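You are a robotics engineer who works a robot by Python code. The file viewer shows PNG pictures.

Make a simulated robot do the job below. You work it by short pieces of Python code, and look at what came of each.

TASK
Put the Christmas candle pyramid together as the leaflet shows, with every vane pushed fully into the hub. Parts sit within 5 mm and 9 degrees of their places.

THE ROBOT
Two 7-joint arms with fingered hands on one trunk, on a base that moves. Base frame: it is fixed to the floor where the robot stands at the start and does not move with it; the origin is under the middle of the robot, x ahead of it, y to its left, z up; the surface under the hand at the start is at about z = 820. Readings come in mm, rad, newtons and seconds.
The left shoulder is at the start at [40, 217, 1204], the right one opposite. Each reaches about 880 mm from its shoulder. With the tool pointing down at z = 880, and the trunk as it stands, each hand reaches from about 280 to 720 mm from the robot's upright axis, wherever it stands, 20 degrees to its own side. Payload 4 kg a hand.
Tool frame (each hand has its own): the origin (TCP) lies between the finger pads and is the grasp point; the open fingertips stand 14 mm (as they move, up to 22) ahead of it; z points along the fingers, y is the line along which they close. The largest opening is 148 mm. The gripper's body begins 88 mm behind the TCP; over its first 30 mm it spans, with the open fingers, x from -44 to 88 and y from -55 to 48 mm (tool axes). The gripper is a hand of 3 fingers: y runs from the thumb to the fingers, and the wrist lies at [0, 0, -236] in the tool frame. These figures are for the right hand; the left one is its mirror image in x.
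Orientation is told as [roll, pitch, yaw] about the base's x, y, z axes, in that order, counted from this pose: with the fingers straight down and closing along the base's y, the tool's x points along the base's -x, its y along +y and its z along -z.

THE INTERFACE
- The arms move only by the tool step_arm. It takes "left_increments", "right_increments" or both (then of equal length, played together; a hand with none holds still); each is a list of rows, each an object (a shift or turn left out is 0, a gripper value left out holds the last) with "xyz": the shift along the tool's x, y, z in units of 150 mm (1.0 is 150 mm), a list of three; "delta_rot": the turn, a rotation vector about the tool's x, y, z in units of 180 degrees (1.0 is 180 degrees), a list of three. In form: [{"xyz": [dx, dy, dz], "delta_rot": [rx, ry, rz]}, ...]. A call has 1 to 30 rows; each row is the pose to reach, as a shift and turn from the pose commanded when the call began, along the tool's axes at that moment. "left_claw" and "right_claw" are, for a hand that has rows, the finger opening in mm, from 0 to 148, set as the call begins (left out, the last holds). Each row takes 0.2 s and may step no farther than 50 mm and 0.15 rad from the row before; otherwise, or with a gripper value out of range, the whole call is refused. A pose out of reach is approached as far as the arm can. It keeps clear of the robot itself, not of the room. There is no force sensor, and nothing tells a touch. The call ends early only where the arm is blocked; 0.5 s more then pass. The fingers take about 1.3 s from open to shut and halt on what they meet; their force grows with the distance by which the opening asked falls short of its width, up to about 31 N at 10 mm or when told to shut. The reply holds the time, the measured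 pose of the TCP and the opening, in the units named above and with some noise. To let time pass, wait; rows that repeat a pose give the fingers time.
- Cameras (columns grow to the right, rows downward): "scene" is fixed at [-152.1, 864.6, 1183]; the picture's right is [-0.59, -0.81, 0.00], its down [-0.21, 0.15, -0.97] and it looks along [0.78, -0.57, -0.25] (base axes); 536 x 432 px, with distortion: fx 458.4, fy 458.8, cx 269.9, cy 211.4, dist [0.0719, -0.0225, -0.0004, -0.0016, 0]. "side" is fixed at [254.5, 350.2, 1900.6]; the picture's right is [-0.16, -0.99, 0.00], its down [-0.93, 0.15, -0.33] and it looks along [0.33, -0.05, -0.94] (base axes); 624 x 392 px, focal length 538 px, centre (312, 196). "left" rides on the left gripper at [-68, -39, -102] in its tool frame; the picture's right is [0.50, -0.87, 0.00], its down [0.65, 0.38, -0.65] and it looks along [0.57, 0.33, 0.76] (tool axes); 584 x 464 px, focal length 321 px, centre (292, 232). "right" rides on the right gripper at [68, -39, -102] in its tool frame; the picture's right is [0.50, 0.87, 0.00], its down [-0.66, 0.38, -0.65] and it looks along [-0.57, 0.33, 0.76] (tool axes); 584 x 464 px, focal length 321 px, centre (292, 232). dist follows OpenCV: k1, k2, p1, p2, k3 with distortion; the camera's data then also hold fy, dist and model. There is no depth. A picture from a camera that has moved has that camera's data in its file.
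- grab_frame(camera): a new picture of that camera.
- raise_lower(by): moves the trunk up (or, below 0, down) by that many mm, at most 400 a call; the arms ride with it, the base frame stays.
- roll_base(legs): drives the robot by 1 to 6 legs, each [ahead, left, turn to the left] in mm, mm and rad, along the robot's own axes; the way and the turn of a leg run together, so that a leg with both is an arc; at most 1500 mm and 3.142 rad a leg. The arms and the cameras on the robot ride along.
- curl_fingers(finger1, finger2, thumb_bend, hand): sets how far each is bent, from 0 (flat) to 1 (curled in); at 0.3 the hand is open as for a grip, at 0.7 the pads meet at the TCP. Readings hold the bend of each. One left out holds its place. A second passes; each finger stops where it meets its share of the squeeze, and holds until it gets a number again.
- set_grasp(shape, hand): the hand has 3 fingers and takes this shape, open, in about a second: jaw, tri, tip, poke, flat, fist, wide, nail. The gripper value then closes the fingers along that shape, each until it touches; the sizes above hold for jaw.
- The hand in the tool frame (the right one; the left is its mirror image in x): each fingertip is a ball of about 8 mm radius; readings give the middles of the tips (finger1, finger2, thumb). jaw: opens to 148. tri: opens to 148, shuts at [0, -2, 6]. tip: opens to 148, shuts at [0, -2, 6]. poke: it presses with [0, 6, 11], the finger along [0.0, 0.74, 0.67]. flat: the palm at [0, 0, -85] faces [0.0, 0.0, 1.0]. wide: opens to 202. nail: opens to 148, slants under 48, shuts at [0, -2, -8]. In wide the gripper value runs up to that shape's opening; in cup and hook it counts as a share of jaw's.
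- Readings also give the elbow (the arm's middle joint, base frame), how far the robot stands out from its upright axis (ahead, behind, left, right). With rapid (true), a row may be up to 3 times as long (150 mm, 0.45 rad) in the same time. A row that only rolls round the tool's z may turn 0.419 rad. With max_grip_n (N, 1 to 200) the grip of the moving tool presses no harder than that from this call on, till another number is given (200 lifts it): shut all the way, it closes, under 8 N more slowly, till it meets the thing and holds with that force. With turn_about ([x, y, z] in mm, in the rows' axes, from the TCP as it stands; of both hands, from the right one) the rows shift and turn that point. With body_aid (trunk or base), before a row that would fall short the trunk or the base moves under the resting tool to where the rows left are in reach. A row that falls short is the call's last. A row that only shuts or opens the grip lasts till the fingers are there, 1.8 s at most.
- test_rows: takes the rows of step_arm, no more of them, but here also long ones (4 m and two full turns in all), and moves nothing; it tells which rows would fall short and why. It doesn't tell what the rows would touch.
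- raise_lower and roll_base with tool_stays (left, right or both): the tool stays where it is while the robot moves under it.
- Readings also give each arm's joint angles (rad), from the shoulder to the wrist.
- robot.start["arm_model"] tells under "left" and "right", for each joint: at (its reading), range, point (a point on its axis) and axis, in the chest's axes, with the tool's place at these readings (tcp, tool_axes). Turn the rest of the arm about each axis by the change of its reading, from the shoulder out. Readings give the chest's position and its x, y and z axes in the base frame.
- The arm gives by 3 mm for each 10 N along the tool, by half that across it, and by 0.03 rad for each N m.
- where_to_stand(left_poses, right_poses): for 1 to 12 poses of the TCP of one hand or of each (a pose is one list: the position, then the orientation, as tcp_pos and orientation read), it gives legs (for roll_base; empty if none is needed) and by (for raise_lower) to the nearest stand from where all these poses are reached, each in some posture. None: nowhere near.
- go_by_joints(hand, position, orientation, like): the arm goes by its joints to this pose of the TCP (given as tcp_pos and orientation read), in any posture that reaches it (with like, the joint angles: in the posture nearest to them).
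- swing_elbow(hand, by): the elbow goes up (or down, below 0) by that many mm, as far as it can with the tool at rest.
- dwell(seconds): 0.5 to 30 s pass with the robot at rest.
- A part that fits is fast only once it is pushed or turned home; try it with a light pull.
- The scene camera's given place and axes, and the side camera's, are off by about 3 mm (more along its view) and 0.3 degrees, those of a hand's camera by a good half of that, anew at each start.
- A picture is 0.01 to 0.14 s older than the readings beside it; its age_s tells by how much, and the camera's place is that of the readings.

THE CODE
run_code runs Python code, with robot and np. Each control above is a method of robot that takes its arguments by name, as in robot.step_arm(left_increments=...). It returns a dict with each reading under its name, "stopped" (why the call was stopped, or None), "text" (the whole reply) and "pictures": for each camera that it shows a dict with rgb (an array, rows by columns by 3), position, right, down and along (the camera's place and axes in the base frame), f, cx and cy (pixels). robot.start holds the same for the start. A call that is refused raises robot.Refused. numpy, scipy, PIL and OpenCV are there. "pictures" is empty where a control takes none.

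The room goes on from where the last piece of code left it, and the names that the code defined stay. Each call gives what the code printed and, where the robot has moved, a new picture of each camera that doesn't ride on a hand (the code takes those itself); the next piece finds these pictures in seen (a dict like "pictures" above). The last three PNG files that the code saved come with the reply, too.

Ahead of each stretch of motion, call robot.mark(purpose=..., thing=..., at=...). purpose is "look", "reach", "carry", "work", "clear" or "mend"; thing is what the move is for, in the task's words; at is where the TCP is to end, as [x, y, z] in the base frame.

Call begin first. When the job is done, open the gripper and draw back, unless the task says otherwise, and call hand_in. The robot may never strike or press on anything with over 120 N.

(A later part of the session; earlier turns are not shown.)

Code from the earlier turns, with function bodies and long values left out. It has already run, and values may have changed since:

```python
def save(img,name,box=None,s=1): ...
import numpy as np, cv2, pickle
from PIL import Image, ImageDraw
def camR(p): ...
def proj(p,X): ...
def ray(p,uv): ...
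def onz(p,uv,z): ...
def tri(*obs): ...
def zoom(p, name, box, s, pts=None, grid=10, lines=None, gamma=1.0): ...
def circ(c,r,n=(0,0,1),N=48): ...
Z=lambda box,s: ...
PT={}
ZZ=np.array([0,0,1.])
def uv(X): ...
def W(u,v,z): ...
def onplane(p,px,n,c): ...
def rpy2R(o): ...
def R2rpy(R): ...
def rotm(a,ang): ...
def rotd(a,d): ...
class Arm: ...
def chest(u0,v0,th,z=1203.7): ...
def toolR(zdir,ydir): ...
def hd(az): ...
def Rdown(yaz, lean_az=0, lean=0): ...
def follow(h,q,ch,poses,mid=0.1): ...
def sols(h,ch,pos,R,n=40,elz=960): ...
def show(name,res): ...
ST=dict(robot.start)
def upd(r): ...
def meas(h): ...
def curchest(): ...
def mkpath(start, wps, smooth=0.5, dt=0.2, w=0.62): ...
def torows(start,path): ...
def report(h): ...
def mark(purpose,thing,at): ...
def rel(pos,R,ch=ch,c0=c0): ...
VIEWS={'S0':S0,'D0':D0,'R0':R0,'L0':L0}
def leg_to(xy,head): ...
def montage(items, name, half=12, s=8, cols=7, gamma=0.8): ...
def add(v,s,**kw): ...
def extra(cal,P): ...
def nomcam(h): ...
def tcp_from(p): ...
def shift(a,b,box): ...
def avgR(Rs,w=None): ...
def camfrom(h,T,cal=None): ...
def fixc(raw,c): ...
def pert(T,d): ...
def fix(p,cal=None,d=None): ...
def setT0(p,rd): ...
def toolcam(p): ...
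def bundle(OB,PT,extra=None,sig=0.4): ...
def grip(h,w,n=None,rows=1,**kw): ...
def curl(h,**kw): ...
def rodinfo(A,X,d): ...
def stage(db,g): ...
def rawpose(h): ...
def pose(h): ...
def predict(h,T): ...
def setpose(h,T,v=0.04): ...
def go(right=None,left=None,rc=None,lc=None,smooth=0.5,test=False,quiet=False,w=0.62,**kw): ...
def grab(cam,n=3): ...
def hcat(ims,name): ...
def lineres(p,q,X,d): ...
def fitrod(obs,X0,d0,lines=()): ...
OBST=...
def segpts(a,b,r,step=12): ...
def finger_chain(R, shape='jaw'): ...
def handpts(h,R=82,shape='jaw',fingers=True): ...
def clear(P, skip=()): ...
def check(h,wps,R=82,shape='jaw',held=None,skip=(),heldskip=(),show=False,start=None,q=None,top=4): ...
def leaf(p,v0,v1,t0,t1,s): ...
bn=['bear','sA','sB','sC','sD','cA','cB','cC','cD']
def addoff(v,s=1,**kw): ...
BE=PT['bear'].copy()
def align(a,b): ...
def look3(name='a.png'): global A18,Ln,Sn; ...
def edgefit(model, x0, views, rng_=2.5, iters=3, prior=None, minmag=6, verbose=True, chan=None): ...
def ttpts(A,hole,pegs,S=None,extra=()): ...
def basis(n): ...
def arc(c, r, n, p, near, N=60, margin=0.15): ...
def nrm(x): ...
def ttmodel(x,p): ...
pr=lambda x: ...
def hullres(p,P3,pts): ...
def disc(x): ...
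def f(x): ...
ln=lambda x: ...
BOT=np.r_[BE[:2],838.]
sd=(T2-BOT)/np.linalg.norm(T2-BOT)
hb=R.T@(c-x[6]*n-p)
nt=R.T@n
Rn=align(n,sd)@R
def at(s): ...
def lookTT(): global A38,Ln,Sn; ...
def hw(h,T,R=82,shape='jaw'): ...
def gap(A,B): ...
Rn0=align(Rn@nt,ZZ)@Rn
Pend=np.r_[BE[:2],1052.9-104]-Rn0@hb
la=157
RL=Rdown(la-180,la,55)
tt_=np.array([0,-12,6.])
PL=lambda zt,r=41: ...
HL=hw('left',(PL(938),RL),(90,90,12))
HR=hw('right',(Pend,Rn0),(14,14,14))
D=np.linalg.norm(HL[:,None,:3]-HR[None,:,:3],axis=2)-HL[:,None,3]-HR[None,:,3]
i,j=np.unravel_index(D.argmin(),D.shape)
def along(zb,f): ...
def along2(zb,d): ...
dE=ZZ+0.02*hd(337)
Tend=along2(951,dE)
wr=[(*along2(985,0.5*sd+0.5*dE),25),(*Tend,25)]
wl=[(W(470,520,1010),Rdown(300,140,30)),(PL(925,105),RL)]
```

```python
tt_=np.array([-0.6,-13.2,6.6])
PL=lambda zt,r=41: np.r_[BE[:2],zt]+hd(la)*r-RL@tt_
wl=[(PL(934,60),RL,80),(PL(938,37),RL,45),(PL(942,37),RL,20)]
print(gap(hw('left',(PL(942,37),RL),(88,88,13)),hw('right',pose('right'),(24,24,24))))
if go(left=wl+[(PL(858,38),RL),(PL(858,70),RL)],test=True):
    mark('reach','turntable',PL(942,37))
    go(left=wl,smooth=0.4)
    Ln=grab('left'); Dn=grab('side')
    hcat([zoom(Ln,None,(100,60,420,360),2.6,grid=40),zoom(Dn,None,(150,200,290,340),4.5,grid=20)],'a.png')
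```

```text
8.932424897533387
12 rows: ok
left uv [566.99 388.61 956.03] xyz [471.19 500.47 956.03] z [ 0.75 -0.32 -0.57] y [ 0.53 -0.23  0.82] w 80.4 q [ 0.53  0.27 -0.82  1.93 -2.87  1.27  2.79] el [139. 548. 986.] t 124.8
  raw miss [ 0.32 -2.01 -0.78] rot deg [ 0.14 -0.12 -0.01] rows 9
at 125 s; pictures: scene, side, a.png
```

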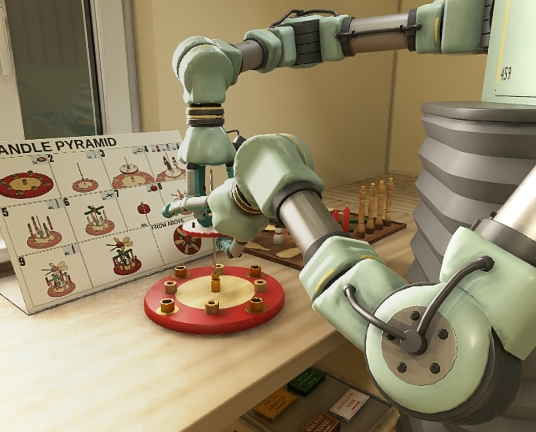

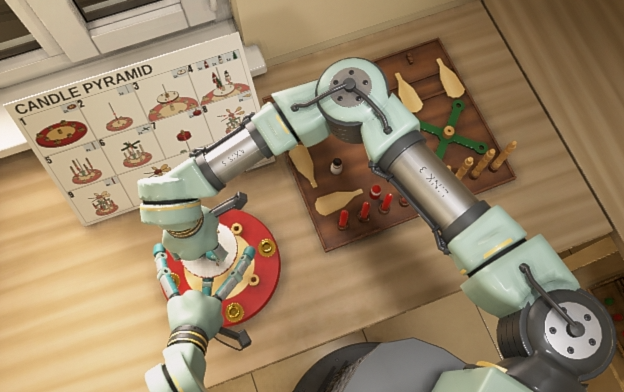

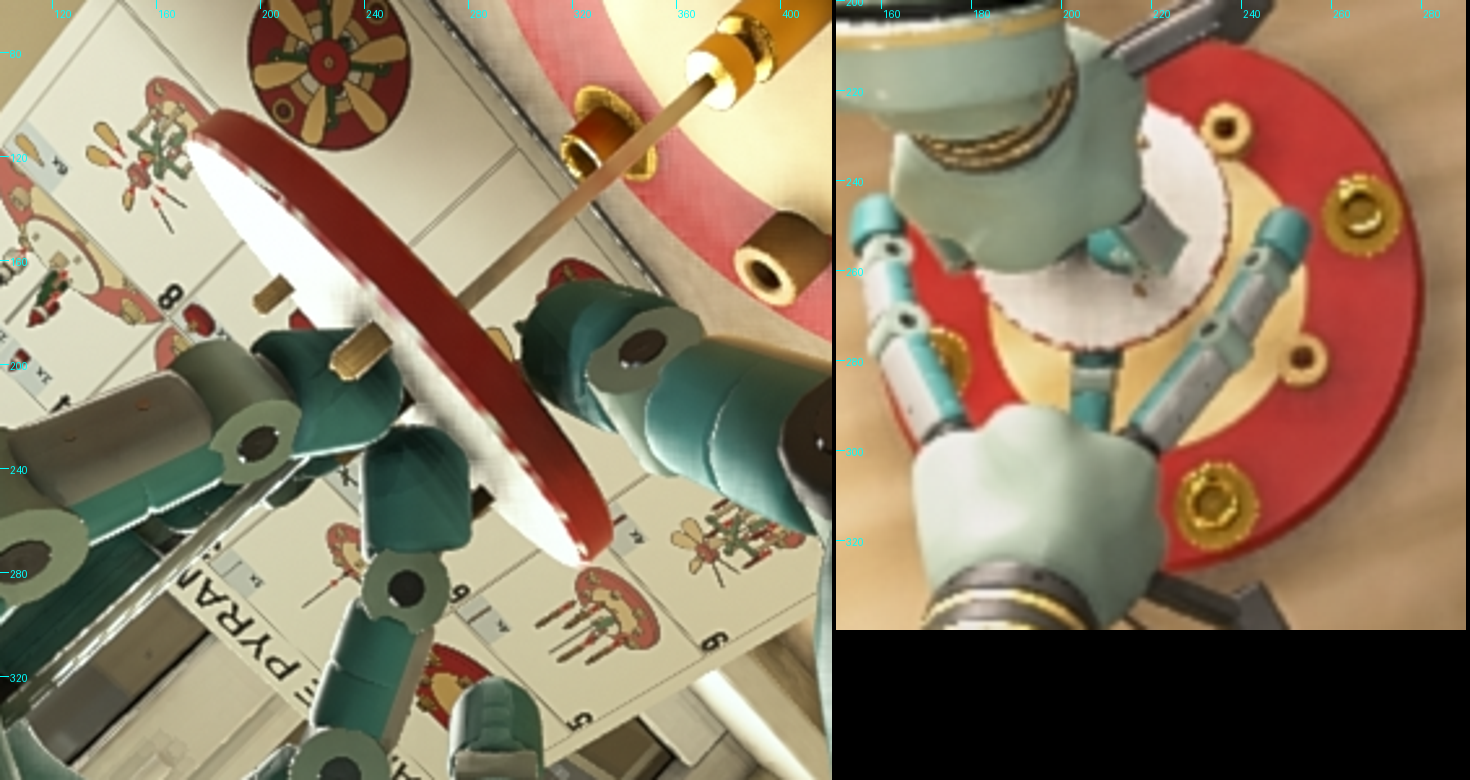

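```python
p,R=pose('right')
grip('right',34)
mark('carry','turntable',PL(857,38))
go(right=[(np.r_[p[:2],1010],R,60),(np.r_[p[:2],1095],Rdown(160),110)],left=[(PL(930,37),RL,25),(PL(875,37),RL,45),(PL(857,38),RL,20)],smooth=0.4)
Ln=grab('left'); A39=grab('right')
hcat([zoom(Ln,None,(100,60,420,360),2.4,grid=40),zoom(A39,None,(100,0,484,300),1.8,grid=40)],'a.png')
```

```text
right width 33.3 tips [[21.4, 12.6, 5.7], [-21.5, 12.3, 5.4], [-0.2, -24.7, 5.5]] bend [0.61, 0.61, 0.61] t 126.0
right uv [ 601.19  382.13 1094.04] xyz [ 505.98  501.43 1094.04] z [-0. -0. -1.] y [-0.94  0.34  0.  ] w 33.6 q [ 1.78  0.44 -1.75  1.61 -1.93  1.78  1.54] el [ 616.  101. 1354.] t 129.5
  raw miss [ 0.6   0.77 -1.09] rot deg [-0.15  0.31  0.13] rows 15
left uv [565.56 390.98 872.17] xyz [469.29 502.49 872.17] z [ 0.76 -0.32 -0.57] y [ 0.53 -0.23  0.82] w 80.4 q [ 0.41  0.25 -0.81  1.74 -2.79  1.02  2.69] el [114. 520. 964.] t 129.5
  raw miss [-0.35  0.66  0.73] rot deg [ 0.1  -0.16  0.02] rows 15
at 129 s; pictures: scene, side, a.png
```

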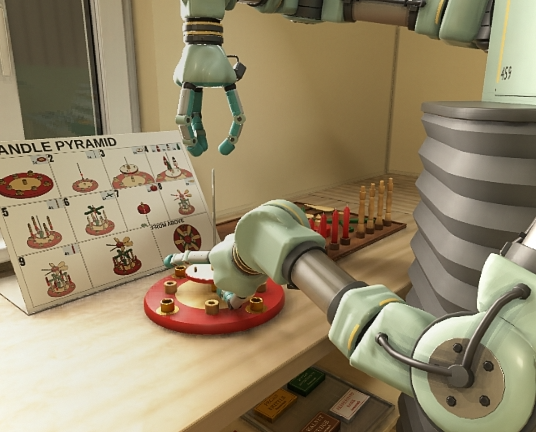

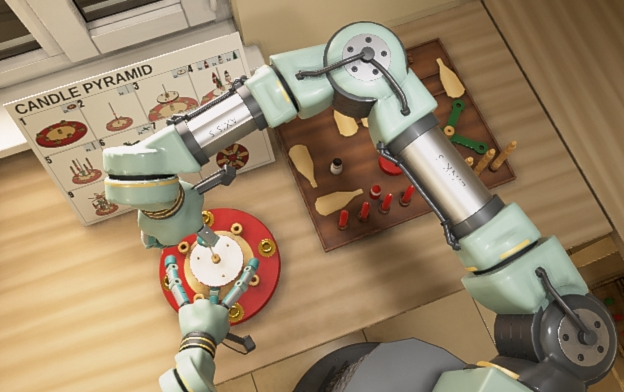

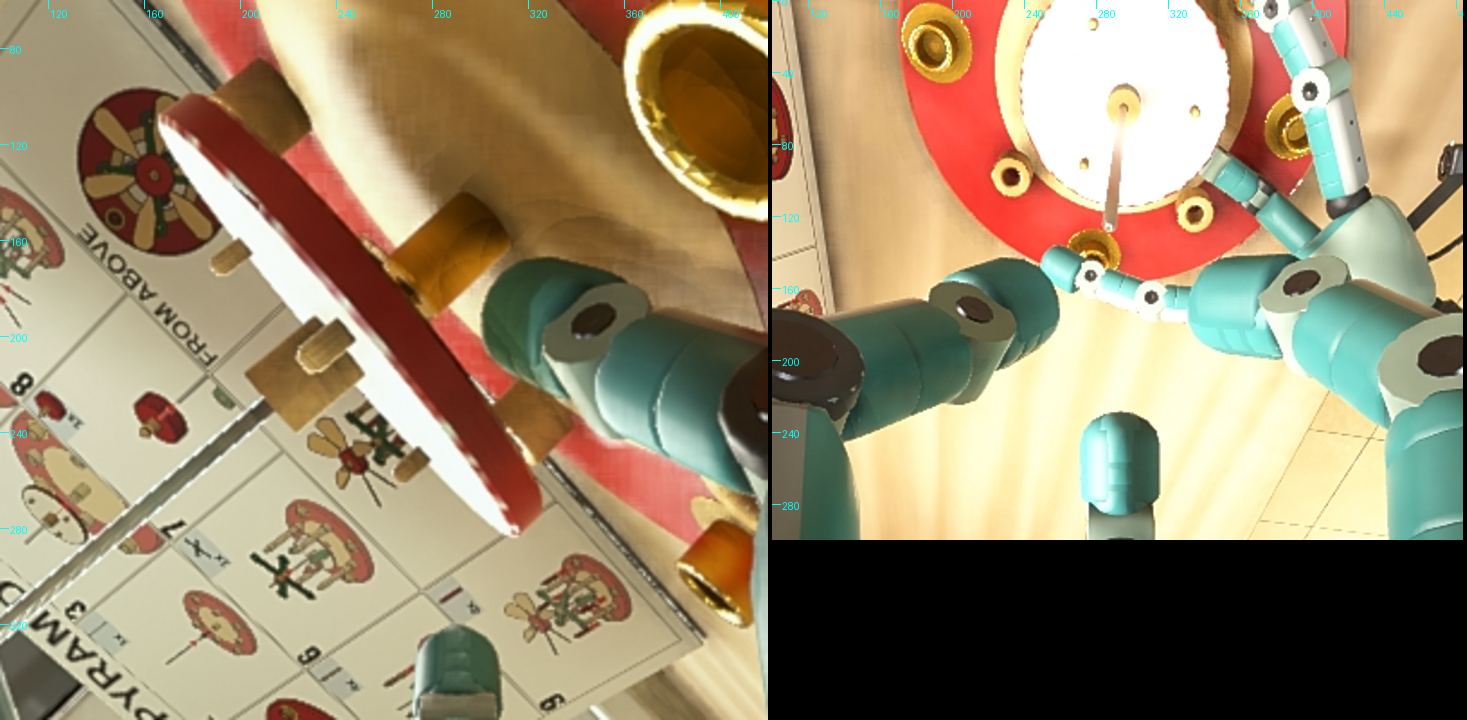

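```python
hcat([leaf(Ln,620,190,0,300,3.4)],'a.png')
def sideview(p,c,hw=22,z0=820,z1=890,s=6):
    to=np.asarray(p['position'])-c; to[2]=0; to/=np.linalg.norm(to); rt=np.cross(ZZ,to)
    A,B=np.meshgrid(np.arange(-hw,hw,1/s),np.arange(z1,z0,-1/s)); X=np.r_[c[:2],0]+A.reshape(-1,1)*rt+B.reshape(-1,1)*ZZ
    q=proj(p,X).reshape(*A.shape,2).astype(np.float32)-0.5
    im=Image.fromarray(cv2.remap(p['rgb'],q[...,0],q[...,1],cv2.INTER_CUBIC)); d=ImageDraw.Draw(im)
    for z in range((int(z0)+9)//10*10,int(z1),10): d.line([(0,(z1-z)*s),(10,(z1-z)*s)],fill=(0,255,255)); d.text((11,(z1-z)*s-5),str(z),fill=(0,255,255))
    for a in range(-(int(hw)//10)*10,int(hw)+1,10): d.line([((a+hw)*s,0),((a+hw)*s,8)],fill=(0,255,255))
    return im
Lq=fix(VIEWS['L4'])
hcat([sideview(VIEWS[v],PT[k],20,815,890,6) for k,v in(('santa','L4'),('santa','L2'),('snow','S0'),('snow','L2'),('tree','S0'),('tree','L2'))],'b.png')
hcat([sideview(VIEWS[v],PT[k],22,805,895,5.5) for k,v in(('santa','R5'),('santa','L1'),('snow','L1'),('snow','R1'),('tree','R1'),('tree','R2'))],'c.png')
```

```text
at 129 s; pictures: a.png, b.png, c.png
```

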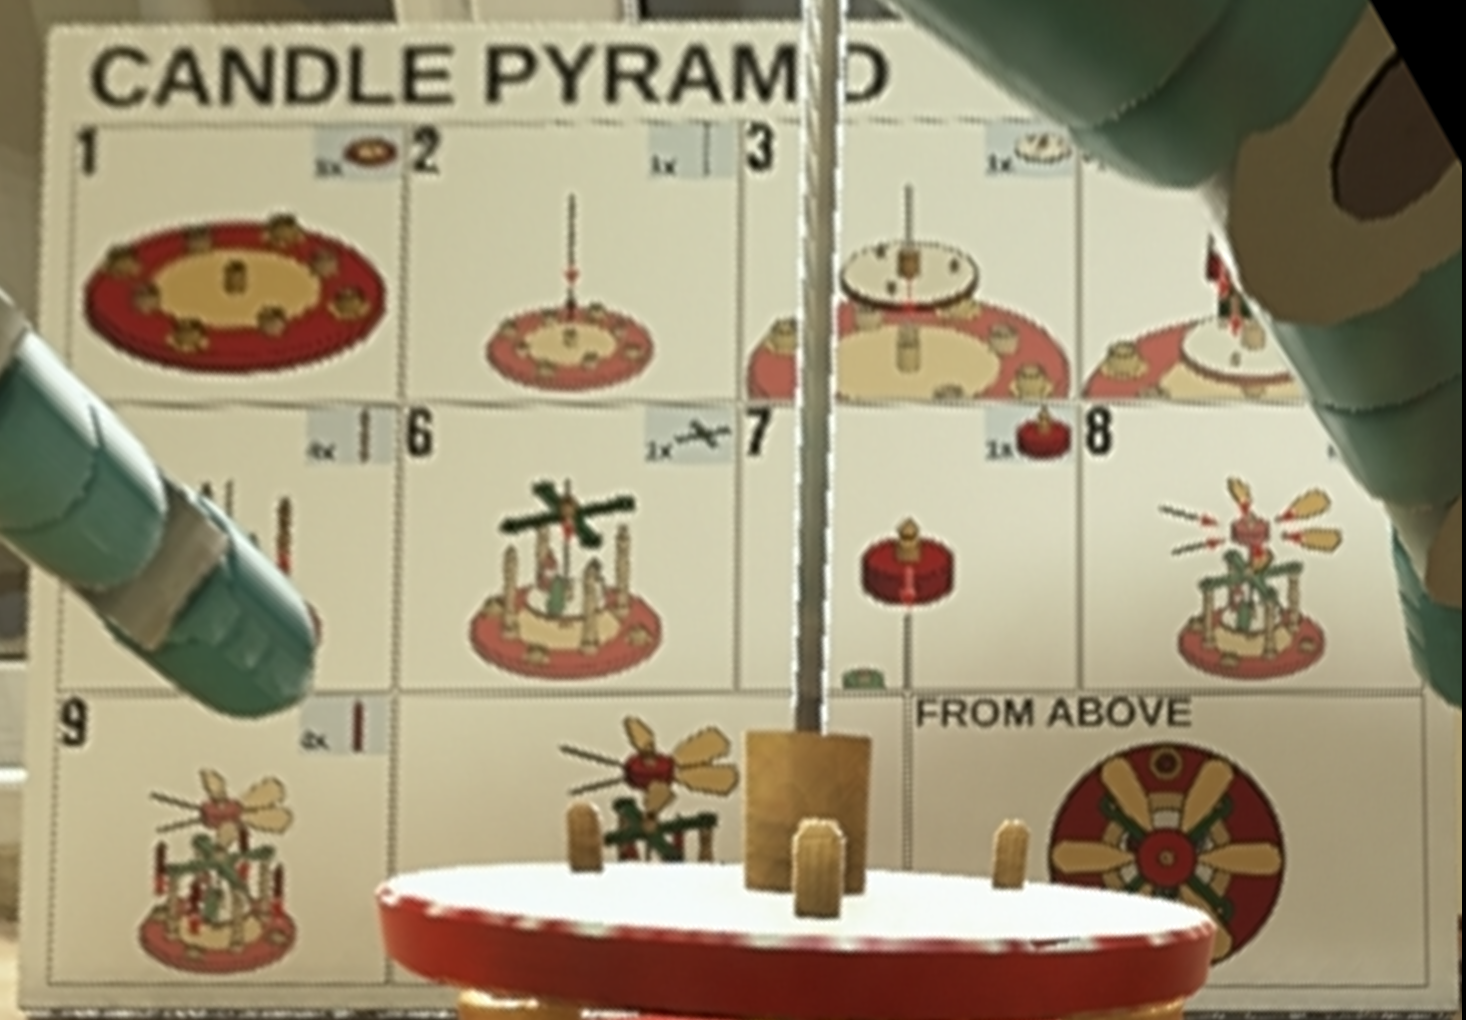

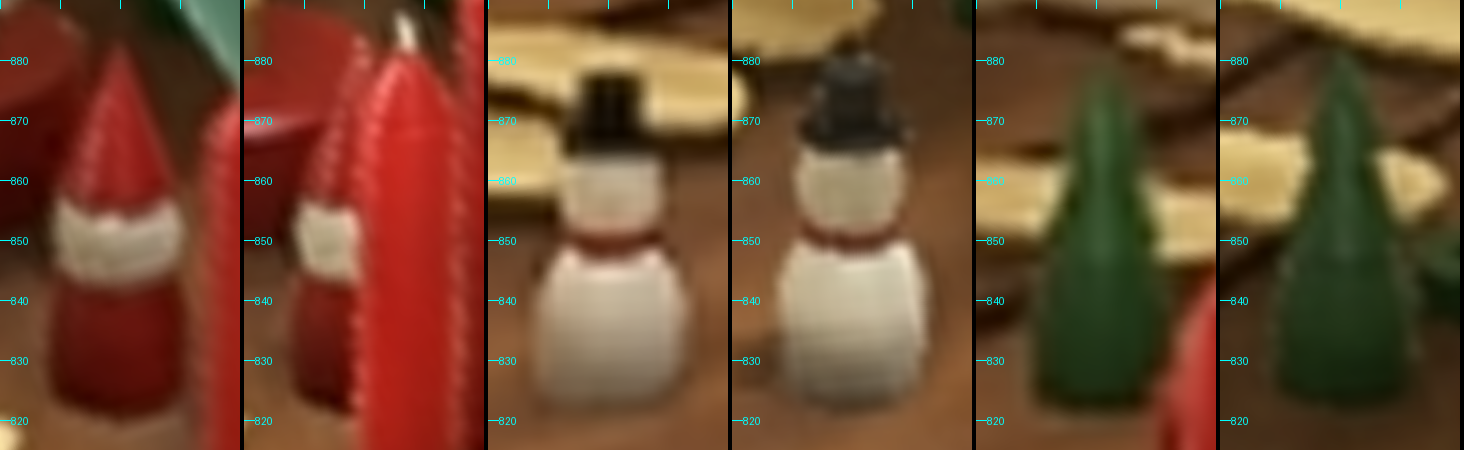

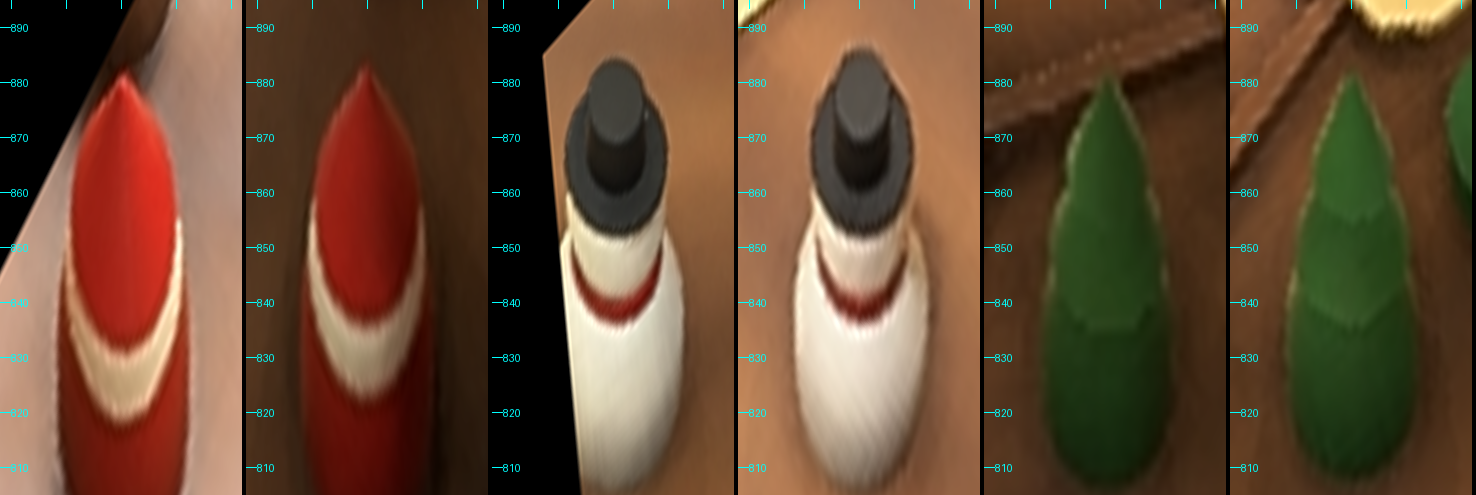

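```python
for q in [(278.6,14),(335,62.3),(273.5,91)]:
    d=uv(onz(A39,q,885)-BE); print(d,np.degrees(np.arctan2(d[1],d[0])).round())
OBST.pop('tt'); OBST['shaft']=(*uv(BE)[:2],11,1056); OBST['table_tt']=(*uv(BE)[:2],53,896)
TH_F=14
def figpose(c,zg,la): 
    R=Rdown(la-180,la,TH_F); return np.r_[c[:2],zg]-R@np.array([0,0,6.]),R
Ps,Rs=figpose(PT['santa'],851.5,6)
wr=[(W(610,300,1100),Rdown(165)),(W(630,90,1010),Rs),(Ps+[0,0,50],Rs,130)]
check('right',wr+[(Ps,Rs)],23,skip=('santa','table'))
wl=[(PL(857,68),RL,50),(PL(885,100),RL,90),(PL(950,140),RL,150)]
Lpark=(W(535,625,1030),Rdown(250))
wl2=[(W(480,540,1010),Rdown(290,140,25)),Lpark]
if go(right=wr+[(Ps,Rs)],left=wl+wl2,test=True):
    mark('clear','turntable',PL(950,140))
    go(left=wl,right=wr[:1],quiet=True)
    mark('reach','Santa figure',Ps)
    go(left=wl2,right=wr[1:],lc=148,rc=32)
    A40=grab('right')
    zoom(A40,'a.png',(0,0,584,464),2,grid=40,pts=[PT['santa'],PT['k2'],PT['k3'],PT['k4']],lines=[circ(np.r_[PT['santa'][:2],825.5],12)])
```

```text
[ 20.56 -31.62  24.92] -57.0
[-33.54  -5.33  24.92] -171.0
[16.32 28.07 24.92] 60.0
clear: [(('hand', 'k2'), 5, 12), (('hand', 'k3'), 13, 12), (('hand', 'k4'), 15, 14), (('hand', 'shaft'), 21, 0)] q [ 1.24  1.23 -1.82  1.76 -1.97  1.38  0.61] err 0.0
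25 rows: ok
right uv [628.21  23.81 907.82] xyz [608.72 157.09 907.82] z [-0.24 -0.02 -0.97] y [-0.96 -0.1   0.24] w 31.6 q [ 1.51  1.29 -2.    1.86 -1.92  1.45  0.61] el [ 569. -192. 1267.] t 136.6
  raw miss [ 1.35 -0.45  0.51] rot deg [0.13 0.16 0.12] rows 17
left uv [ 535.39  622.86 1028.94] xyz [ 390.41  722.62 1028.94] z [-0.  0. -1.] y [-0.34 -0.94 -0.  ] w 146.7 q [ 1.52  0.36 -1.53  1.2  -2.25  1.92  0.83] el [ 254.  654. 1269.] t 136.6
  raw miss [ 0.39 -2.16 -1.07] rot deg [0.25 0.08 0.01] rows 17
at 137 s; pictures: scene, side, a.png
```

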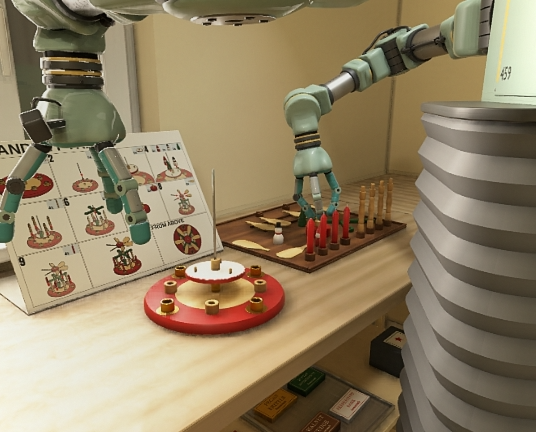

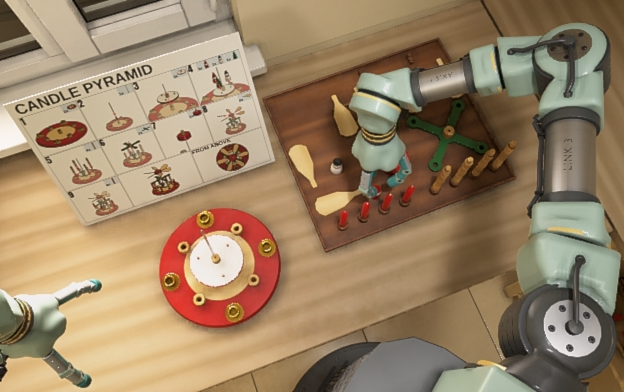

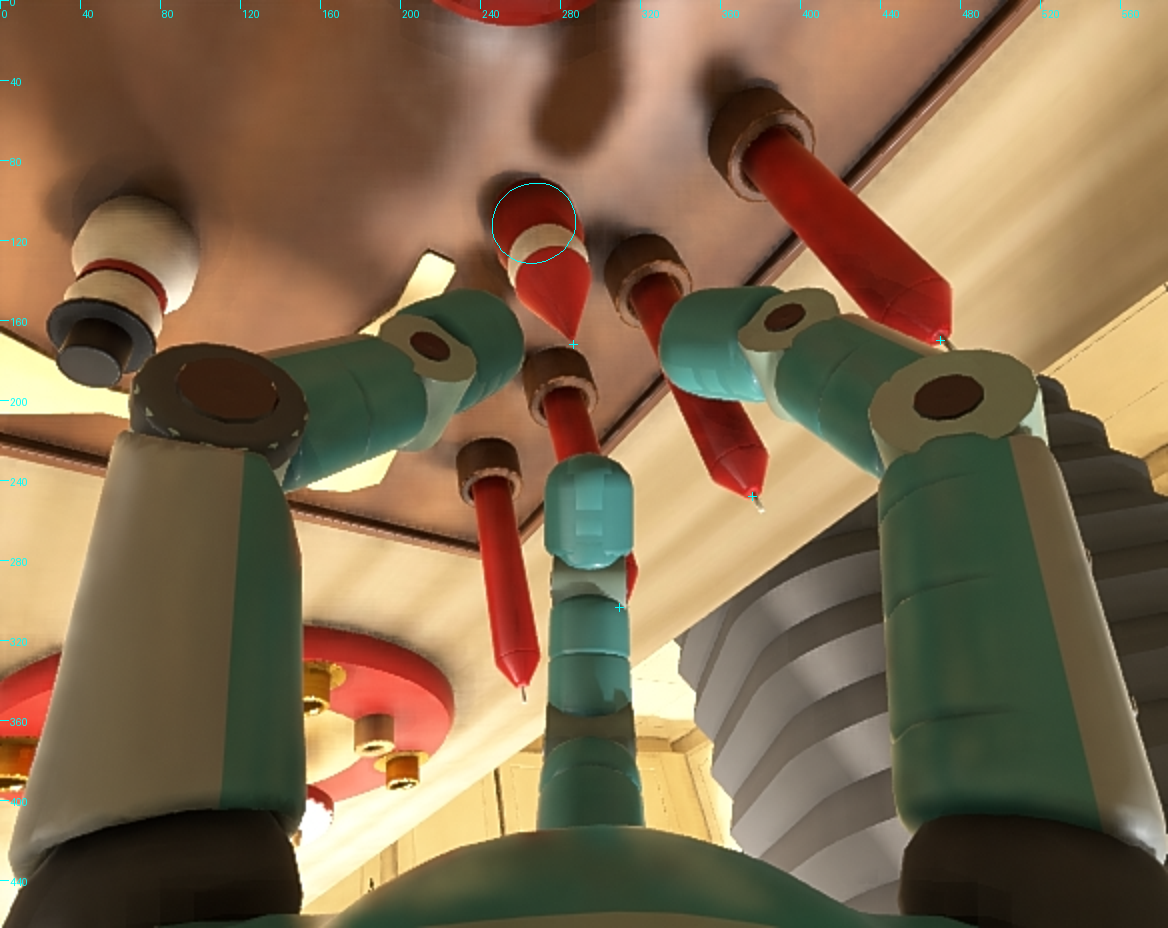

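```python
import inspect
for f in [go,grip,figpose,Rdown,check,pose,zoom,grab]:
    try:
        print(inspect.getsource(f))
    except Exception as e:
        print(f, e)
report('right')
print(OBST)
```

```text
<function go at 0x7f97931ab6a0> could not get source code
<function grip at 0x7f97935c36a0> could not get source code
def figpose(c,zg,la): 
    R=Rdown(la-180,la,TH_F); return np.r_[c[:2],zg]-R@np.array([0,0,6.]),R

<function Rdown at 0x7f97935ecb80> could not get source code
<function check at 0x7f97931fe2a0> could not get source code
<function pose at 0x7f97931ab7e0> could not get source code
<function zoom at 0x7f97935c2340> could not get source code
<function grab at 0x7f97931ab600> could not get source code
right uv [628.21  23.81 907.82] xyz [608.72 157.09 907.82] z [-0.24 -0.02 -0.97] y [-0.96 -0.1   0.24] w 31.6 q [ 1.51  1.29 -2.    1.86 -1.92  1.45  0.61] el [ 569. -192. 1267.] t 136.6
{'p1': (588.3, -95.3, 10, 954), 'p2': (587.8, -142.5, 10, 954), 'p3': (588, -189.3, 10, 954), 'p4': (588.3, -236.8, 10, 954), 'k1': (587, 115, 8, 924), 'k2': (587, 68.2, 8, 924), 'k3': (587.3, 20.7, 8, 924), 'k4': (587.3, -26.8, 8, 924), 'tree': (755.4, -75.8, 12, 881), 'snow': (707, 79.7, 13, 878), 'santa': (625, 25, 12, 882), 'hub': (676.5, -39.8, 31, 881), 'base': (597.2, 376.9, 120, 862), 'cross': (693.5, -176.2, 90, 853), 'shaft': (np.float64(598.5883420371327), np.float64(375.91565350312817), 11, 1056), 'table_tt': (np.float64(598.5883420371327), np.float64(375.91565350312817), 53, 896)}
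at 137 s; pictures: none, as the robot has not moved
```

View /workdir/runs/start0/leaf.png

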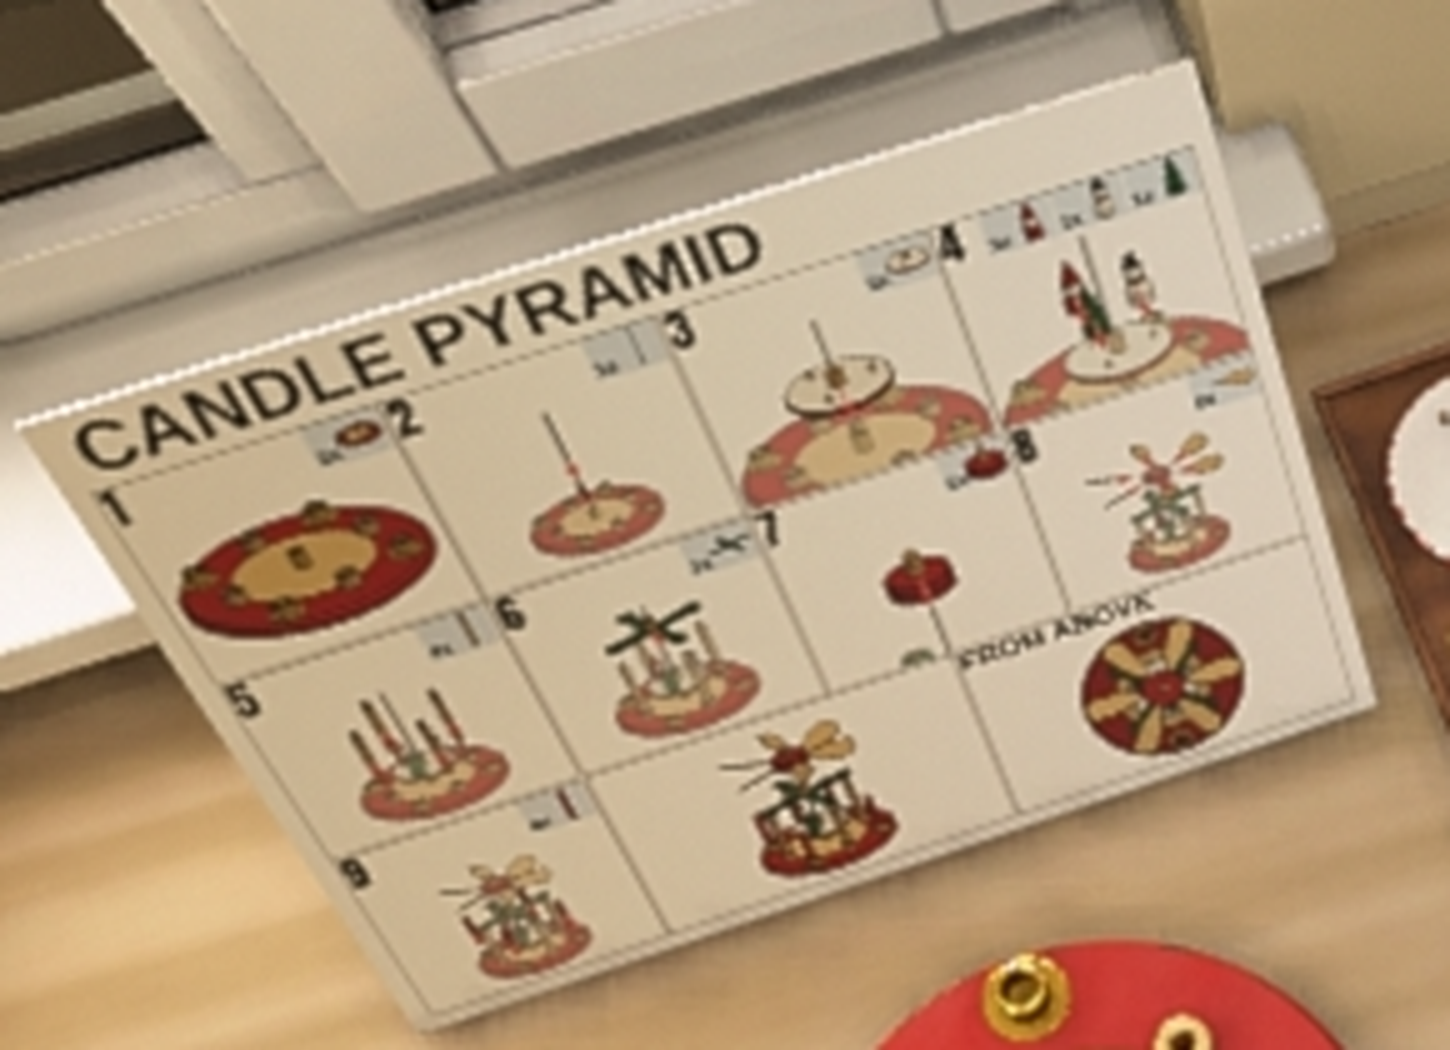

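```python
import glob,os
S41=grab('scene',4); D41=grab('side',4); L41=grab('left',4); A41=grab('right',4)
hcat([Image.fromarray(S41['rgb']),Image.fromarray(D41['rgb'])],'a.png')
hcat([Image.fromarray(L41['rgb']),Image.fromarray(A41['rgb'])],'b.png')
print(sorted(glob.glob('pics/*'))[-5:])
```

```text
['pics/655_right.png', 'pics/656_right.json', 'pics/656_right.png', 'pics/657_right.json', 'pics/657_right.png']
at 137 s; pictures: a.png, b.png
```

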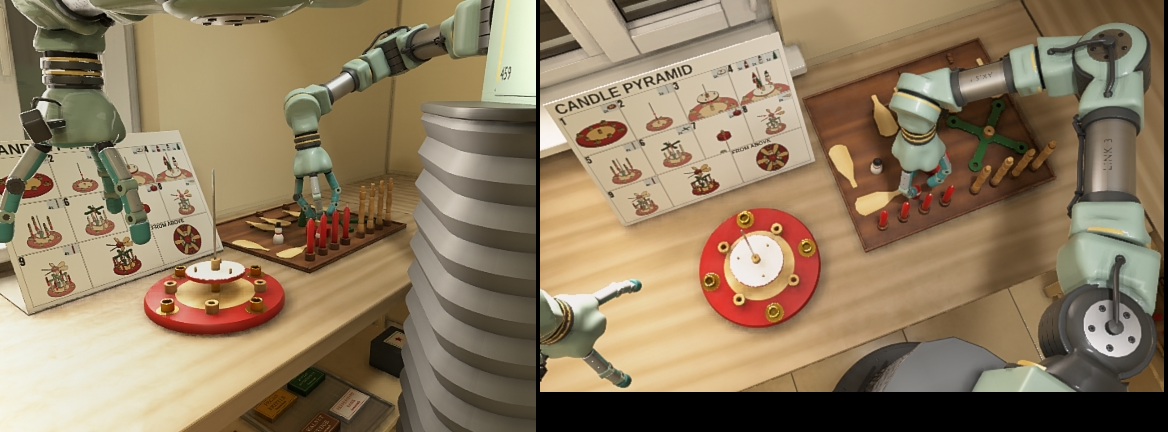

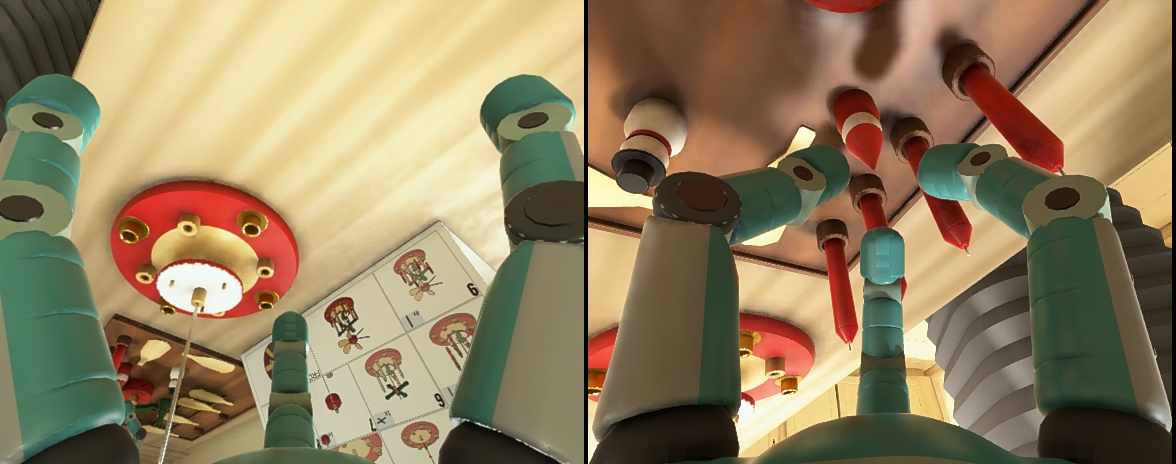

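```python
print(uv(Ps),uv(PT['santa']))
check('right',[(Ps,Rs,70)],R=24,skip=('santa',))
mark('reach','Santa figure',Ps)
go(right=[(Ps,Rs,70)])
A42=grab('right',3); D42=grab('side',3); S42=grab('scene',3)
c=PT['santa']
ln=[circ(np.r_[c[:2],826],12),circ(np.r_[c[:2],845],12),circ(np.r_[c[:2],851.5],10.7),np.array([np.r_[c[:2],826],np.r_[c[:2],882]])]
hcat([zoom(A42,None,(200,130,390,330),4,lines=ln),zoom(A42,None,(200,130,390,330),4)],'a.png')
print(ST['right_fingertips'])
```

```text
[626.87  24.25 857.32] [625.43  24.09 881.45]
clear: [(('hand', 'k2'), 6, 6), (('hand', 'table'), 6, 6), (('hand', 'k4'), 14, 6), (('hand', 'k3'), 16, 6)] q [ 1.24  1.23 -1.82  1.77 -1.97  1.38  0.62] err 0.0
right uv [625.78  24.78 857.74] xyz [606.14 157.52 857.74] z [-0.24 -0.03 -0.97] y [-0.96 -0.1   0.24] w 31.6 q [ 1.4   1.22 -2.03  1.78 -1.9   1.29  0.66] el [ 575. -175. 1247.] t 138.5
  raw miss [-1.57  0.77  0.6 ] rot deg [-0.02  0.16  0.11] rows 7
[[21.0, 12.7, 5.7], [-20.7, 11.9, 5.5], [-0.4, -23.6, 6.1]]
at 138 s; pictures: scene, side, a.png
```

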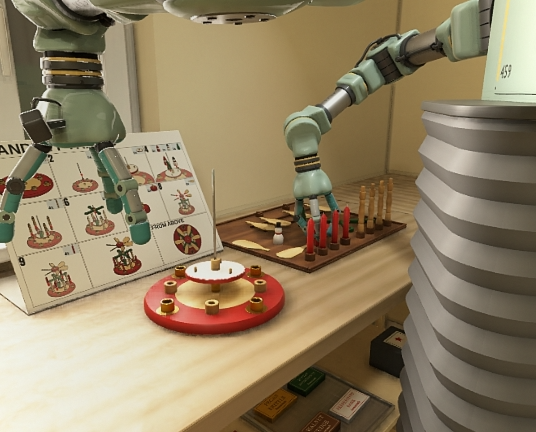

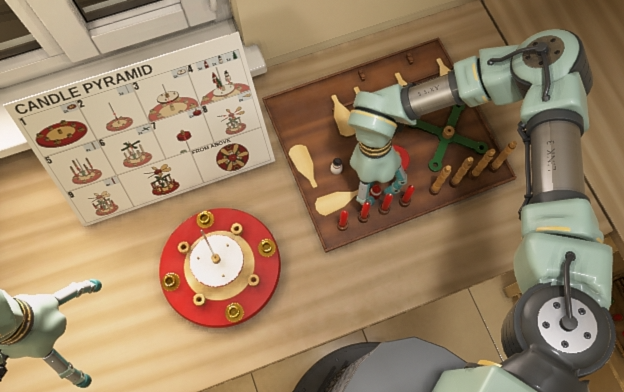

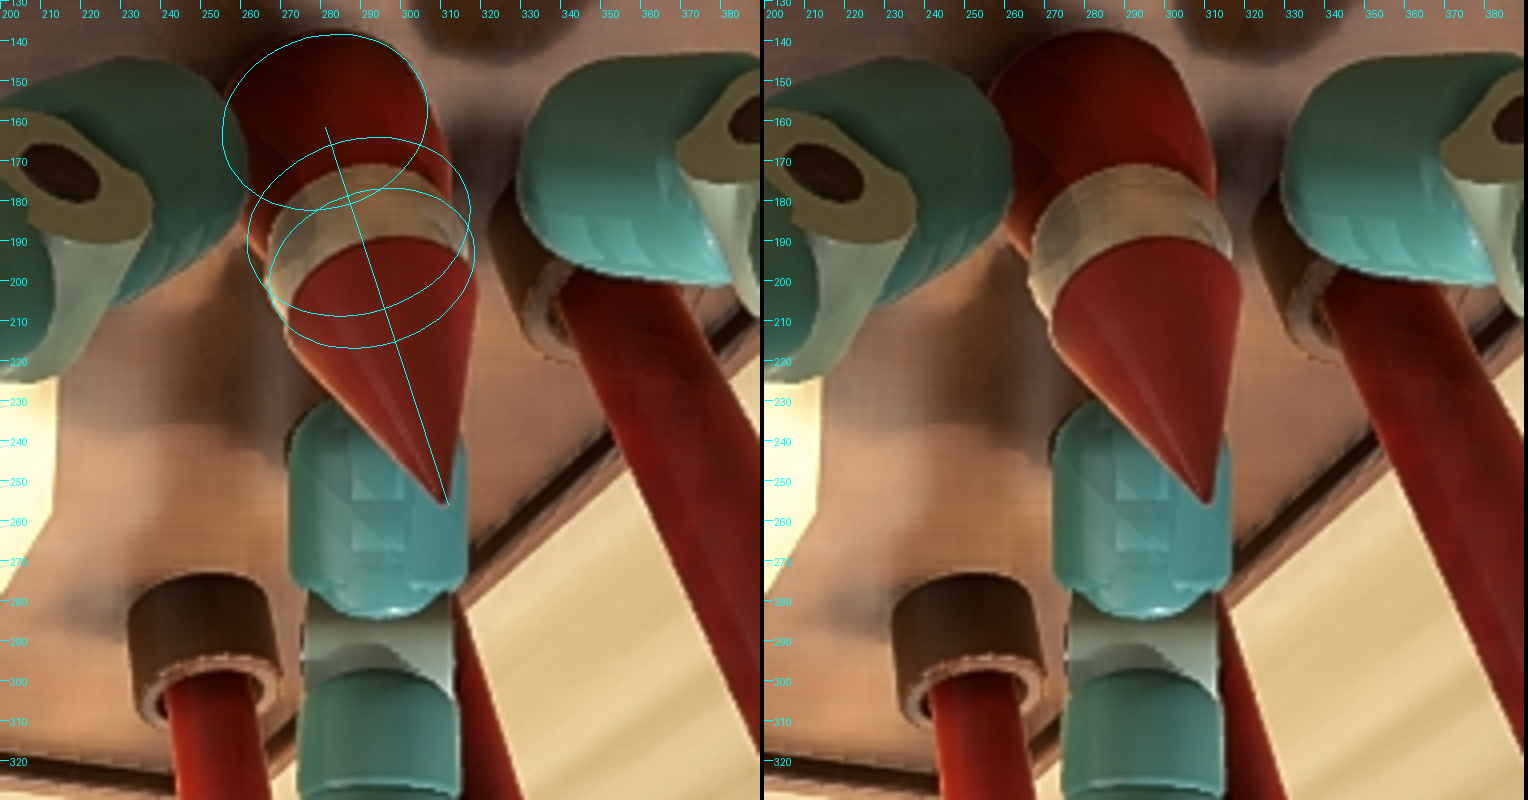

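```python
grip('right',15,4)
A43=grab('right',3)
hcat([zoom(A43,None,(200,130,390,330),4,lines=ln)],'a.png')
```

```text
right width 18.8 tips [[13.8, 7.8, 5.6], [-14.4, 9.3, 6.5], [0.3, -16.3, 4.5]] bend [0.66, 0.65, 0.65] t 139.6
at 140 s; pictures: scene, side, a.png
```

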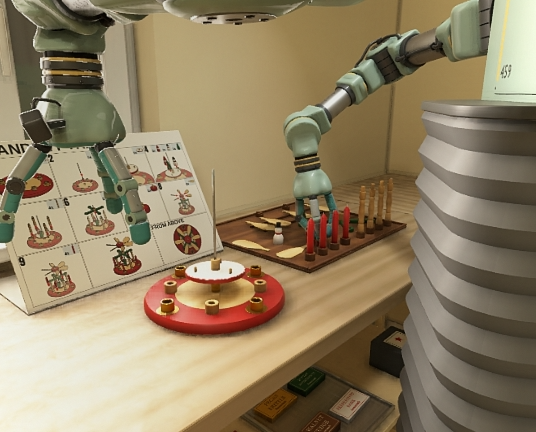

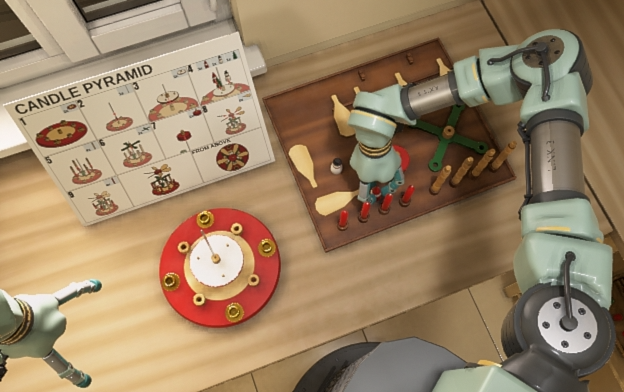

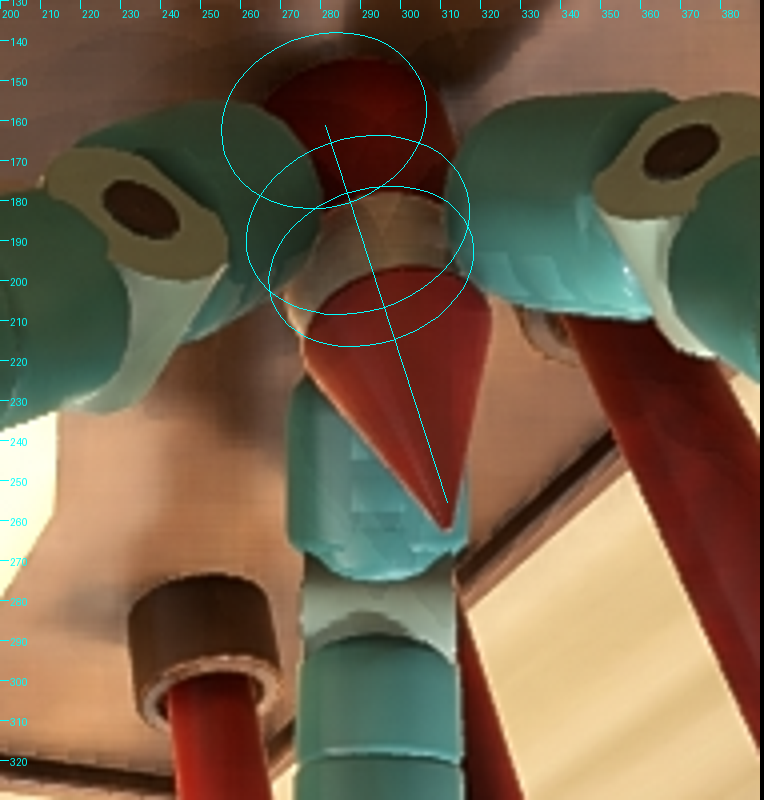

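```python
S43=grab('scene',6); D43=grab('side',6); L43=grab('left',6)
def zc(p,X,hw,s,**k):
    q=proj(p,X)[0]; hh=k.pop('hh',hw); return zoom(p,None,(int(q[0]-hw),int(q[1]-hh),int(q[0]+hw),int(q[1]+hh)),s,**k)
C=np.r_[BE[:2],878]
hcat([zc(D43,C,34,11,gamma=2),zc(L43,C,50,8,gamma=3)],'a.png')
hcat([zc(S43,C,40,16,hh=24,gamma=2)],'b.png')
```

```text
at 140 s; pictures: a.png, b.png
```

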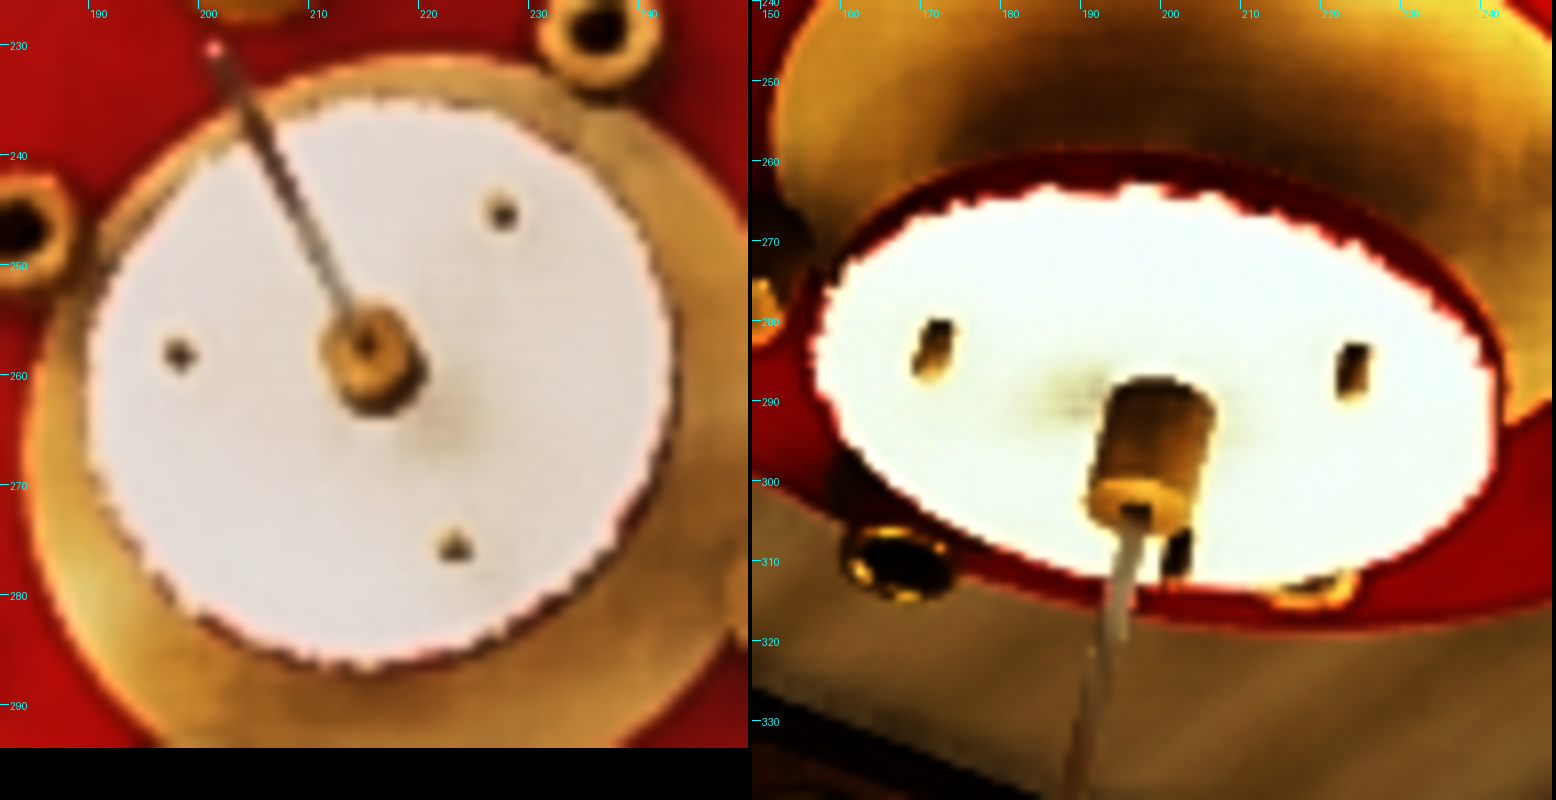

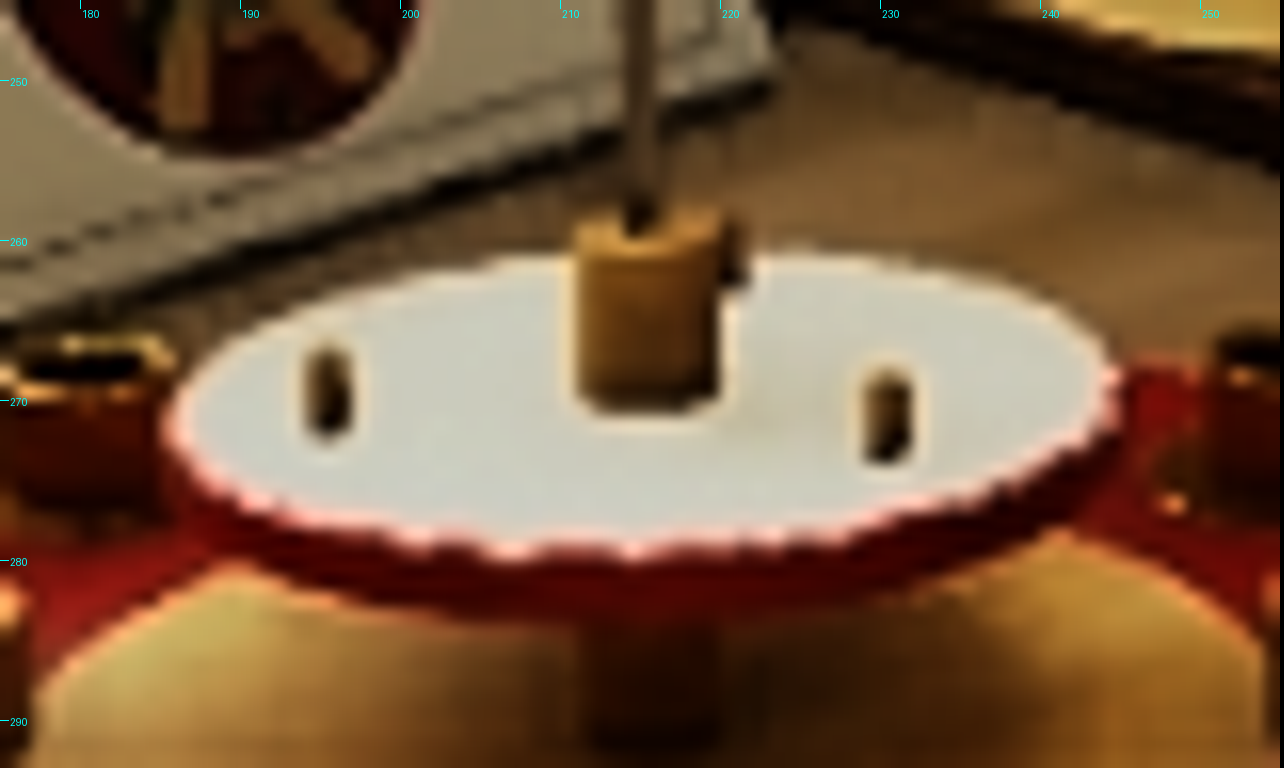

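```python
pegobs={'g60':[(D43,(198.3,258.2)),(L43,(224.2,286.5)),(S43,(195.5,269.4))],
'g189':[(D43,(223.4,275.8)),(L43,(171.8,283.7)),(S43,(230.5,270.9))],
'g303':[(D43,(227.7,245.4)),(L43,(202.1,309)),(S43,(220.9,260.5))]}
for k,o in pegobs.items():
    X,r=tri(*o); PT[k]=X; d=uv(X-BE); print(k,uv(X),r.round(2),np.hypot(d[0],d[1]).round(1),np.degrees(np.arctan2(d[1],d[0])).round(1))
cen=np.mean([PT[k] for k in pegobs],0); n=np.cross(PT['g189']-PT['g60'],PT['g303']-PT['g60']); n/=np.linalg.norm(n); print(uv(cen),uv(n*100))
hcat([zc(S43,np.r_[BE[:2],1050],12,20),zc(D43,np.r_[BE[:2],1050],12,20)],'a.png')
```

```text
g60 [614.62 406.17 882.06] [-0.16 -0.24 -0.3   0.11 -0.22  0.29] 34.2 62.1
g189 [564.72 371.78 882.39] [-0.16 -0.33 -0.31  0.08 -0.2   0.32] 34.1 -173.0
g303 [618.71 345.43 878.79] [ 0.03 -0.13 -0.52  0.46 -0.71  0.78] 36.5 -56.6
[599.35 374.46 881.08] [ 4.16 -5.1  99.78]
at 140 s; pictures: a.png
```

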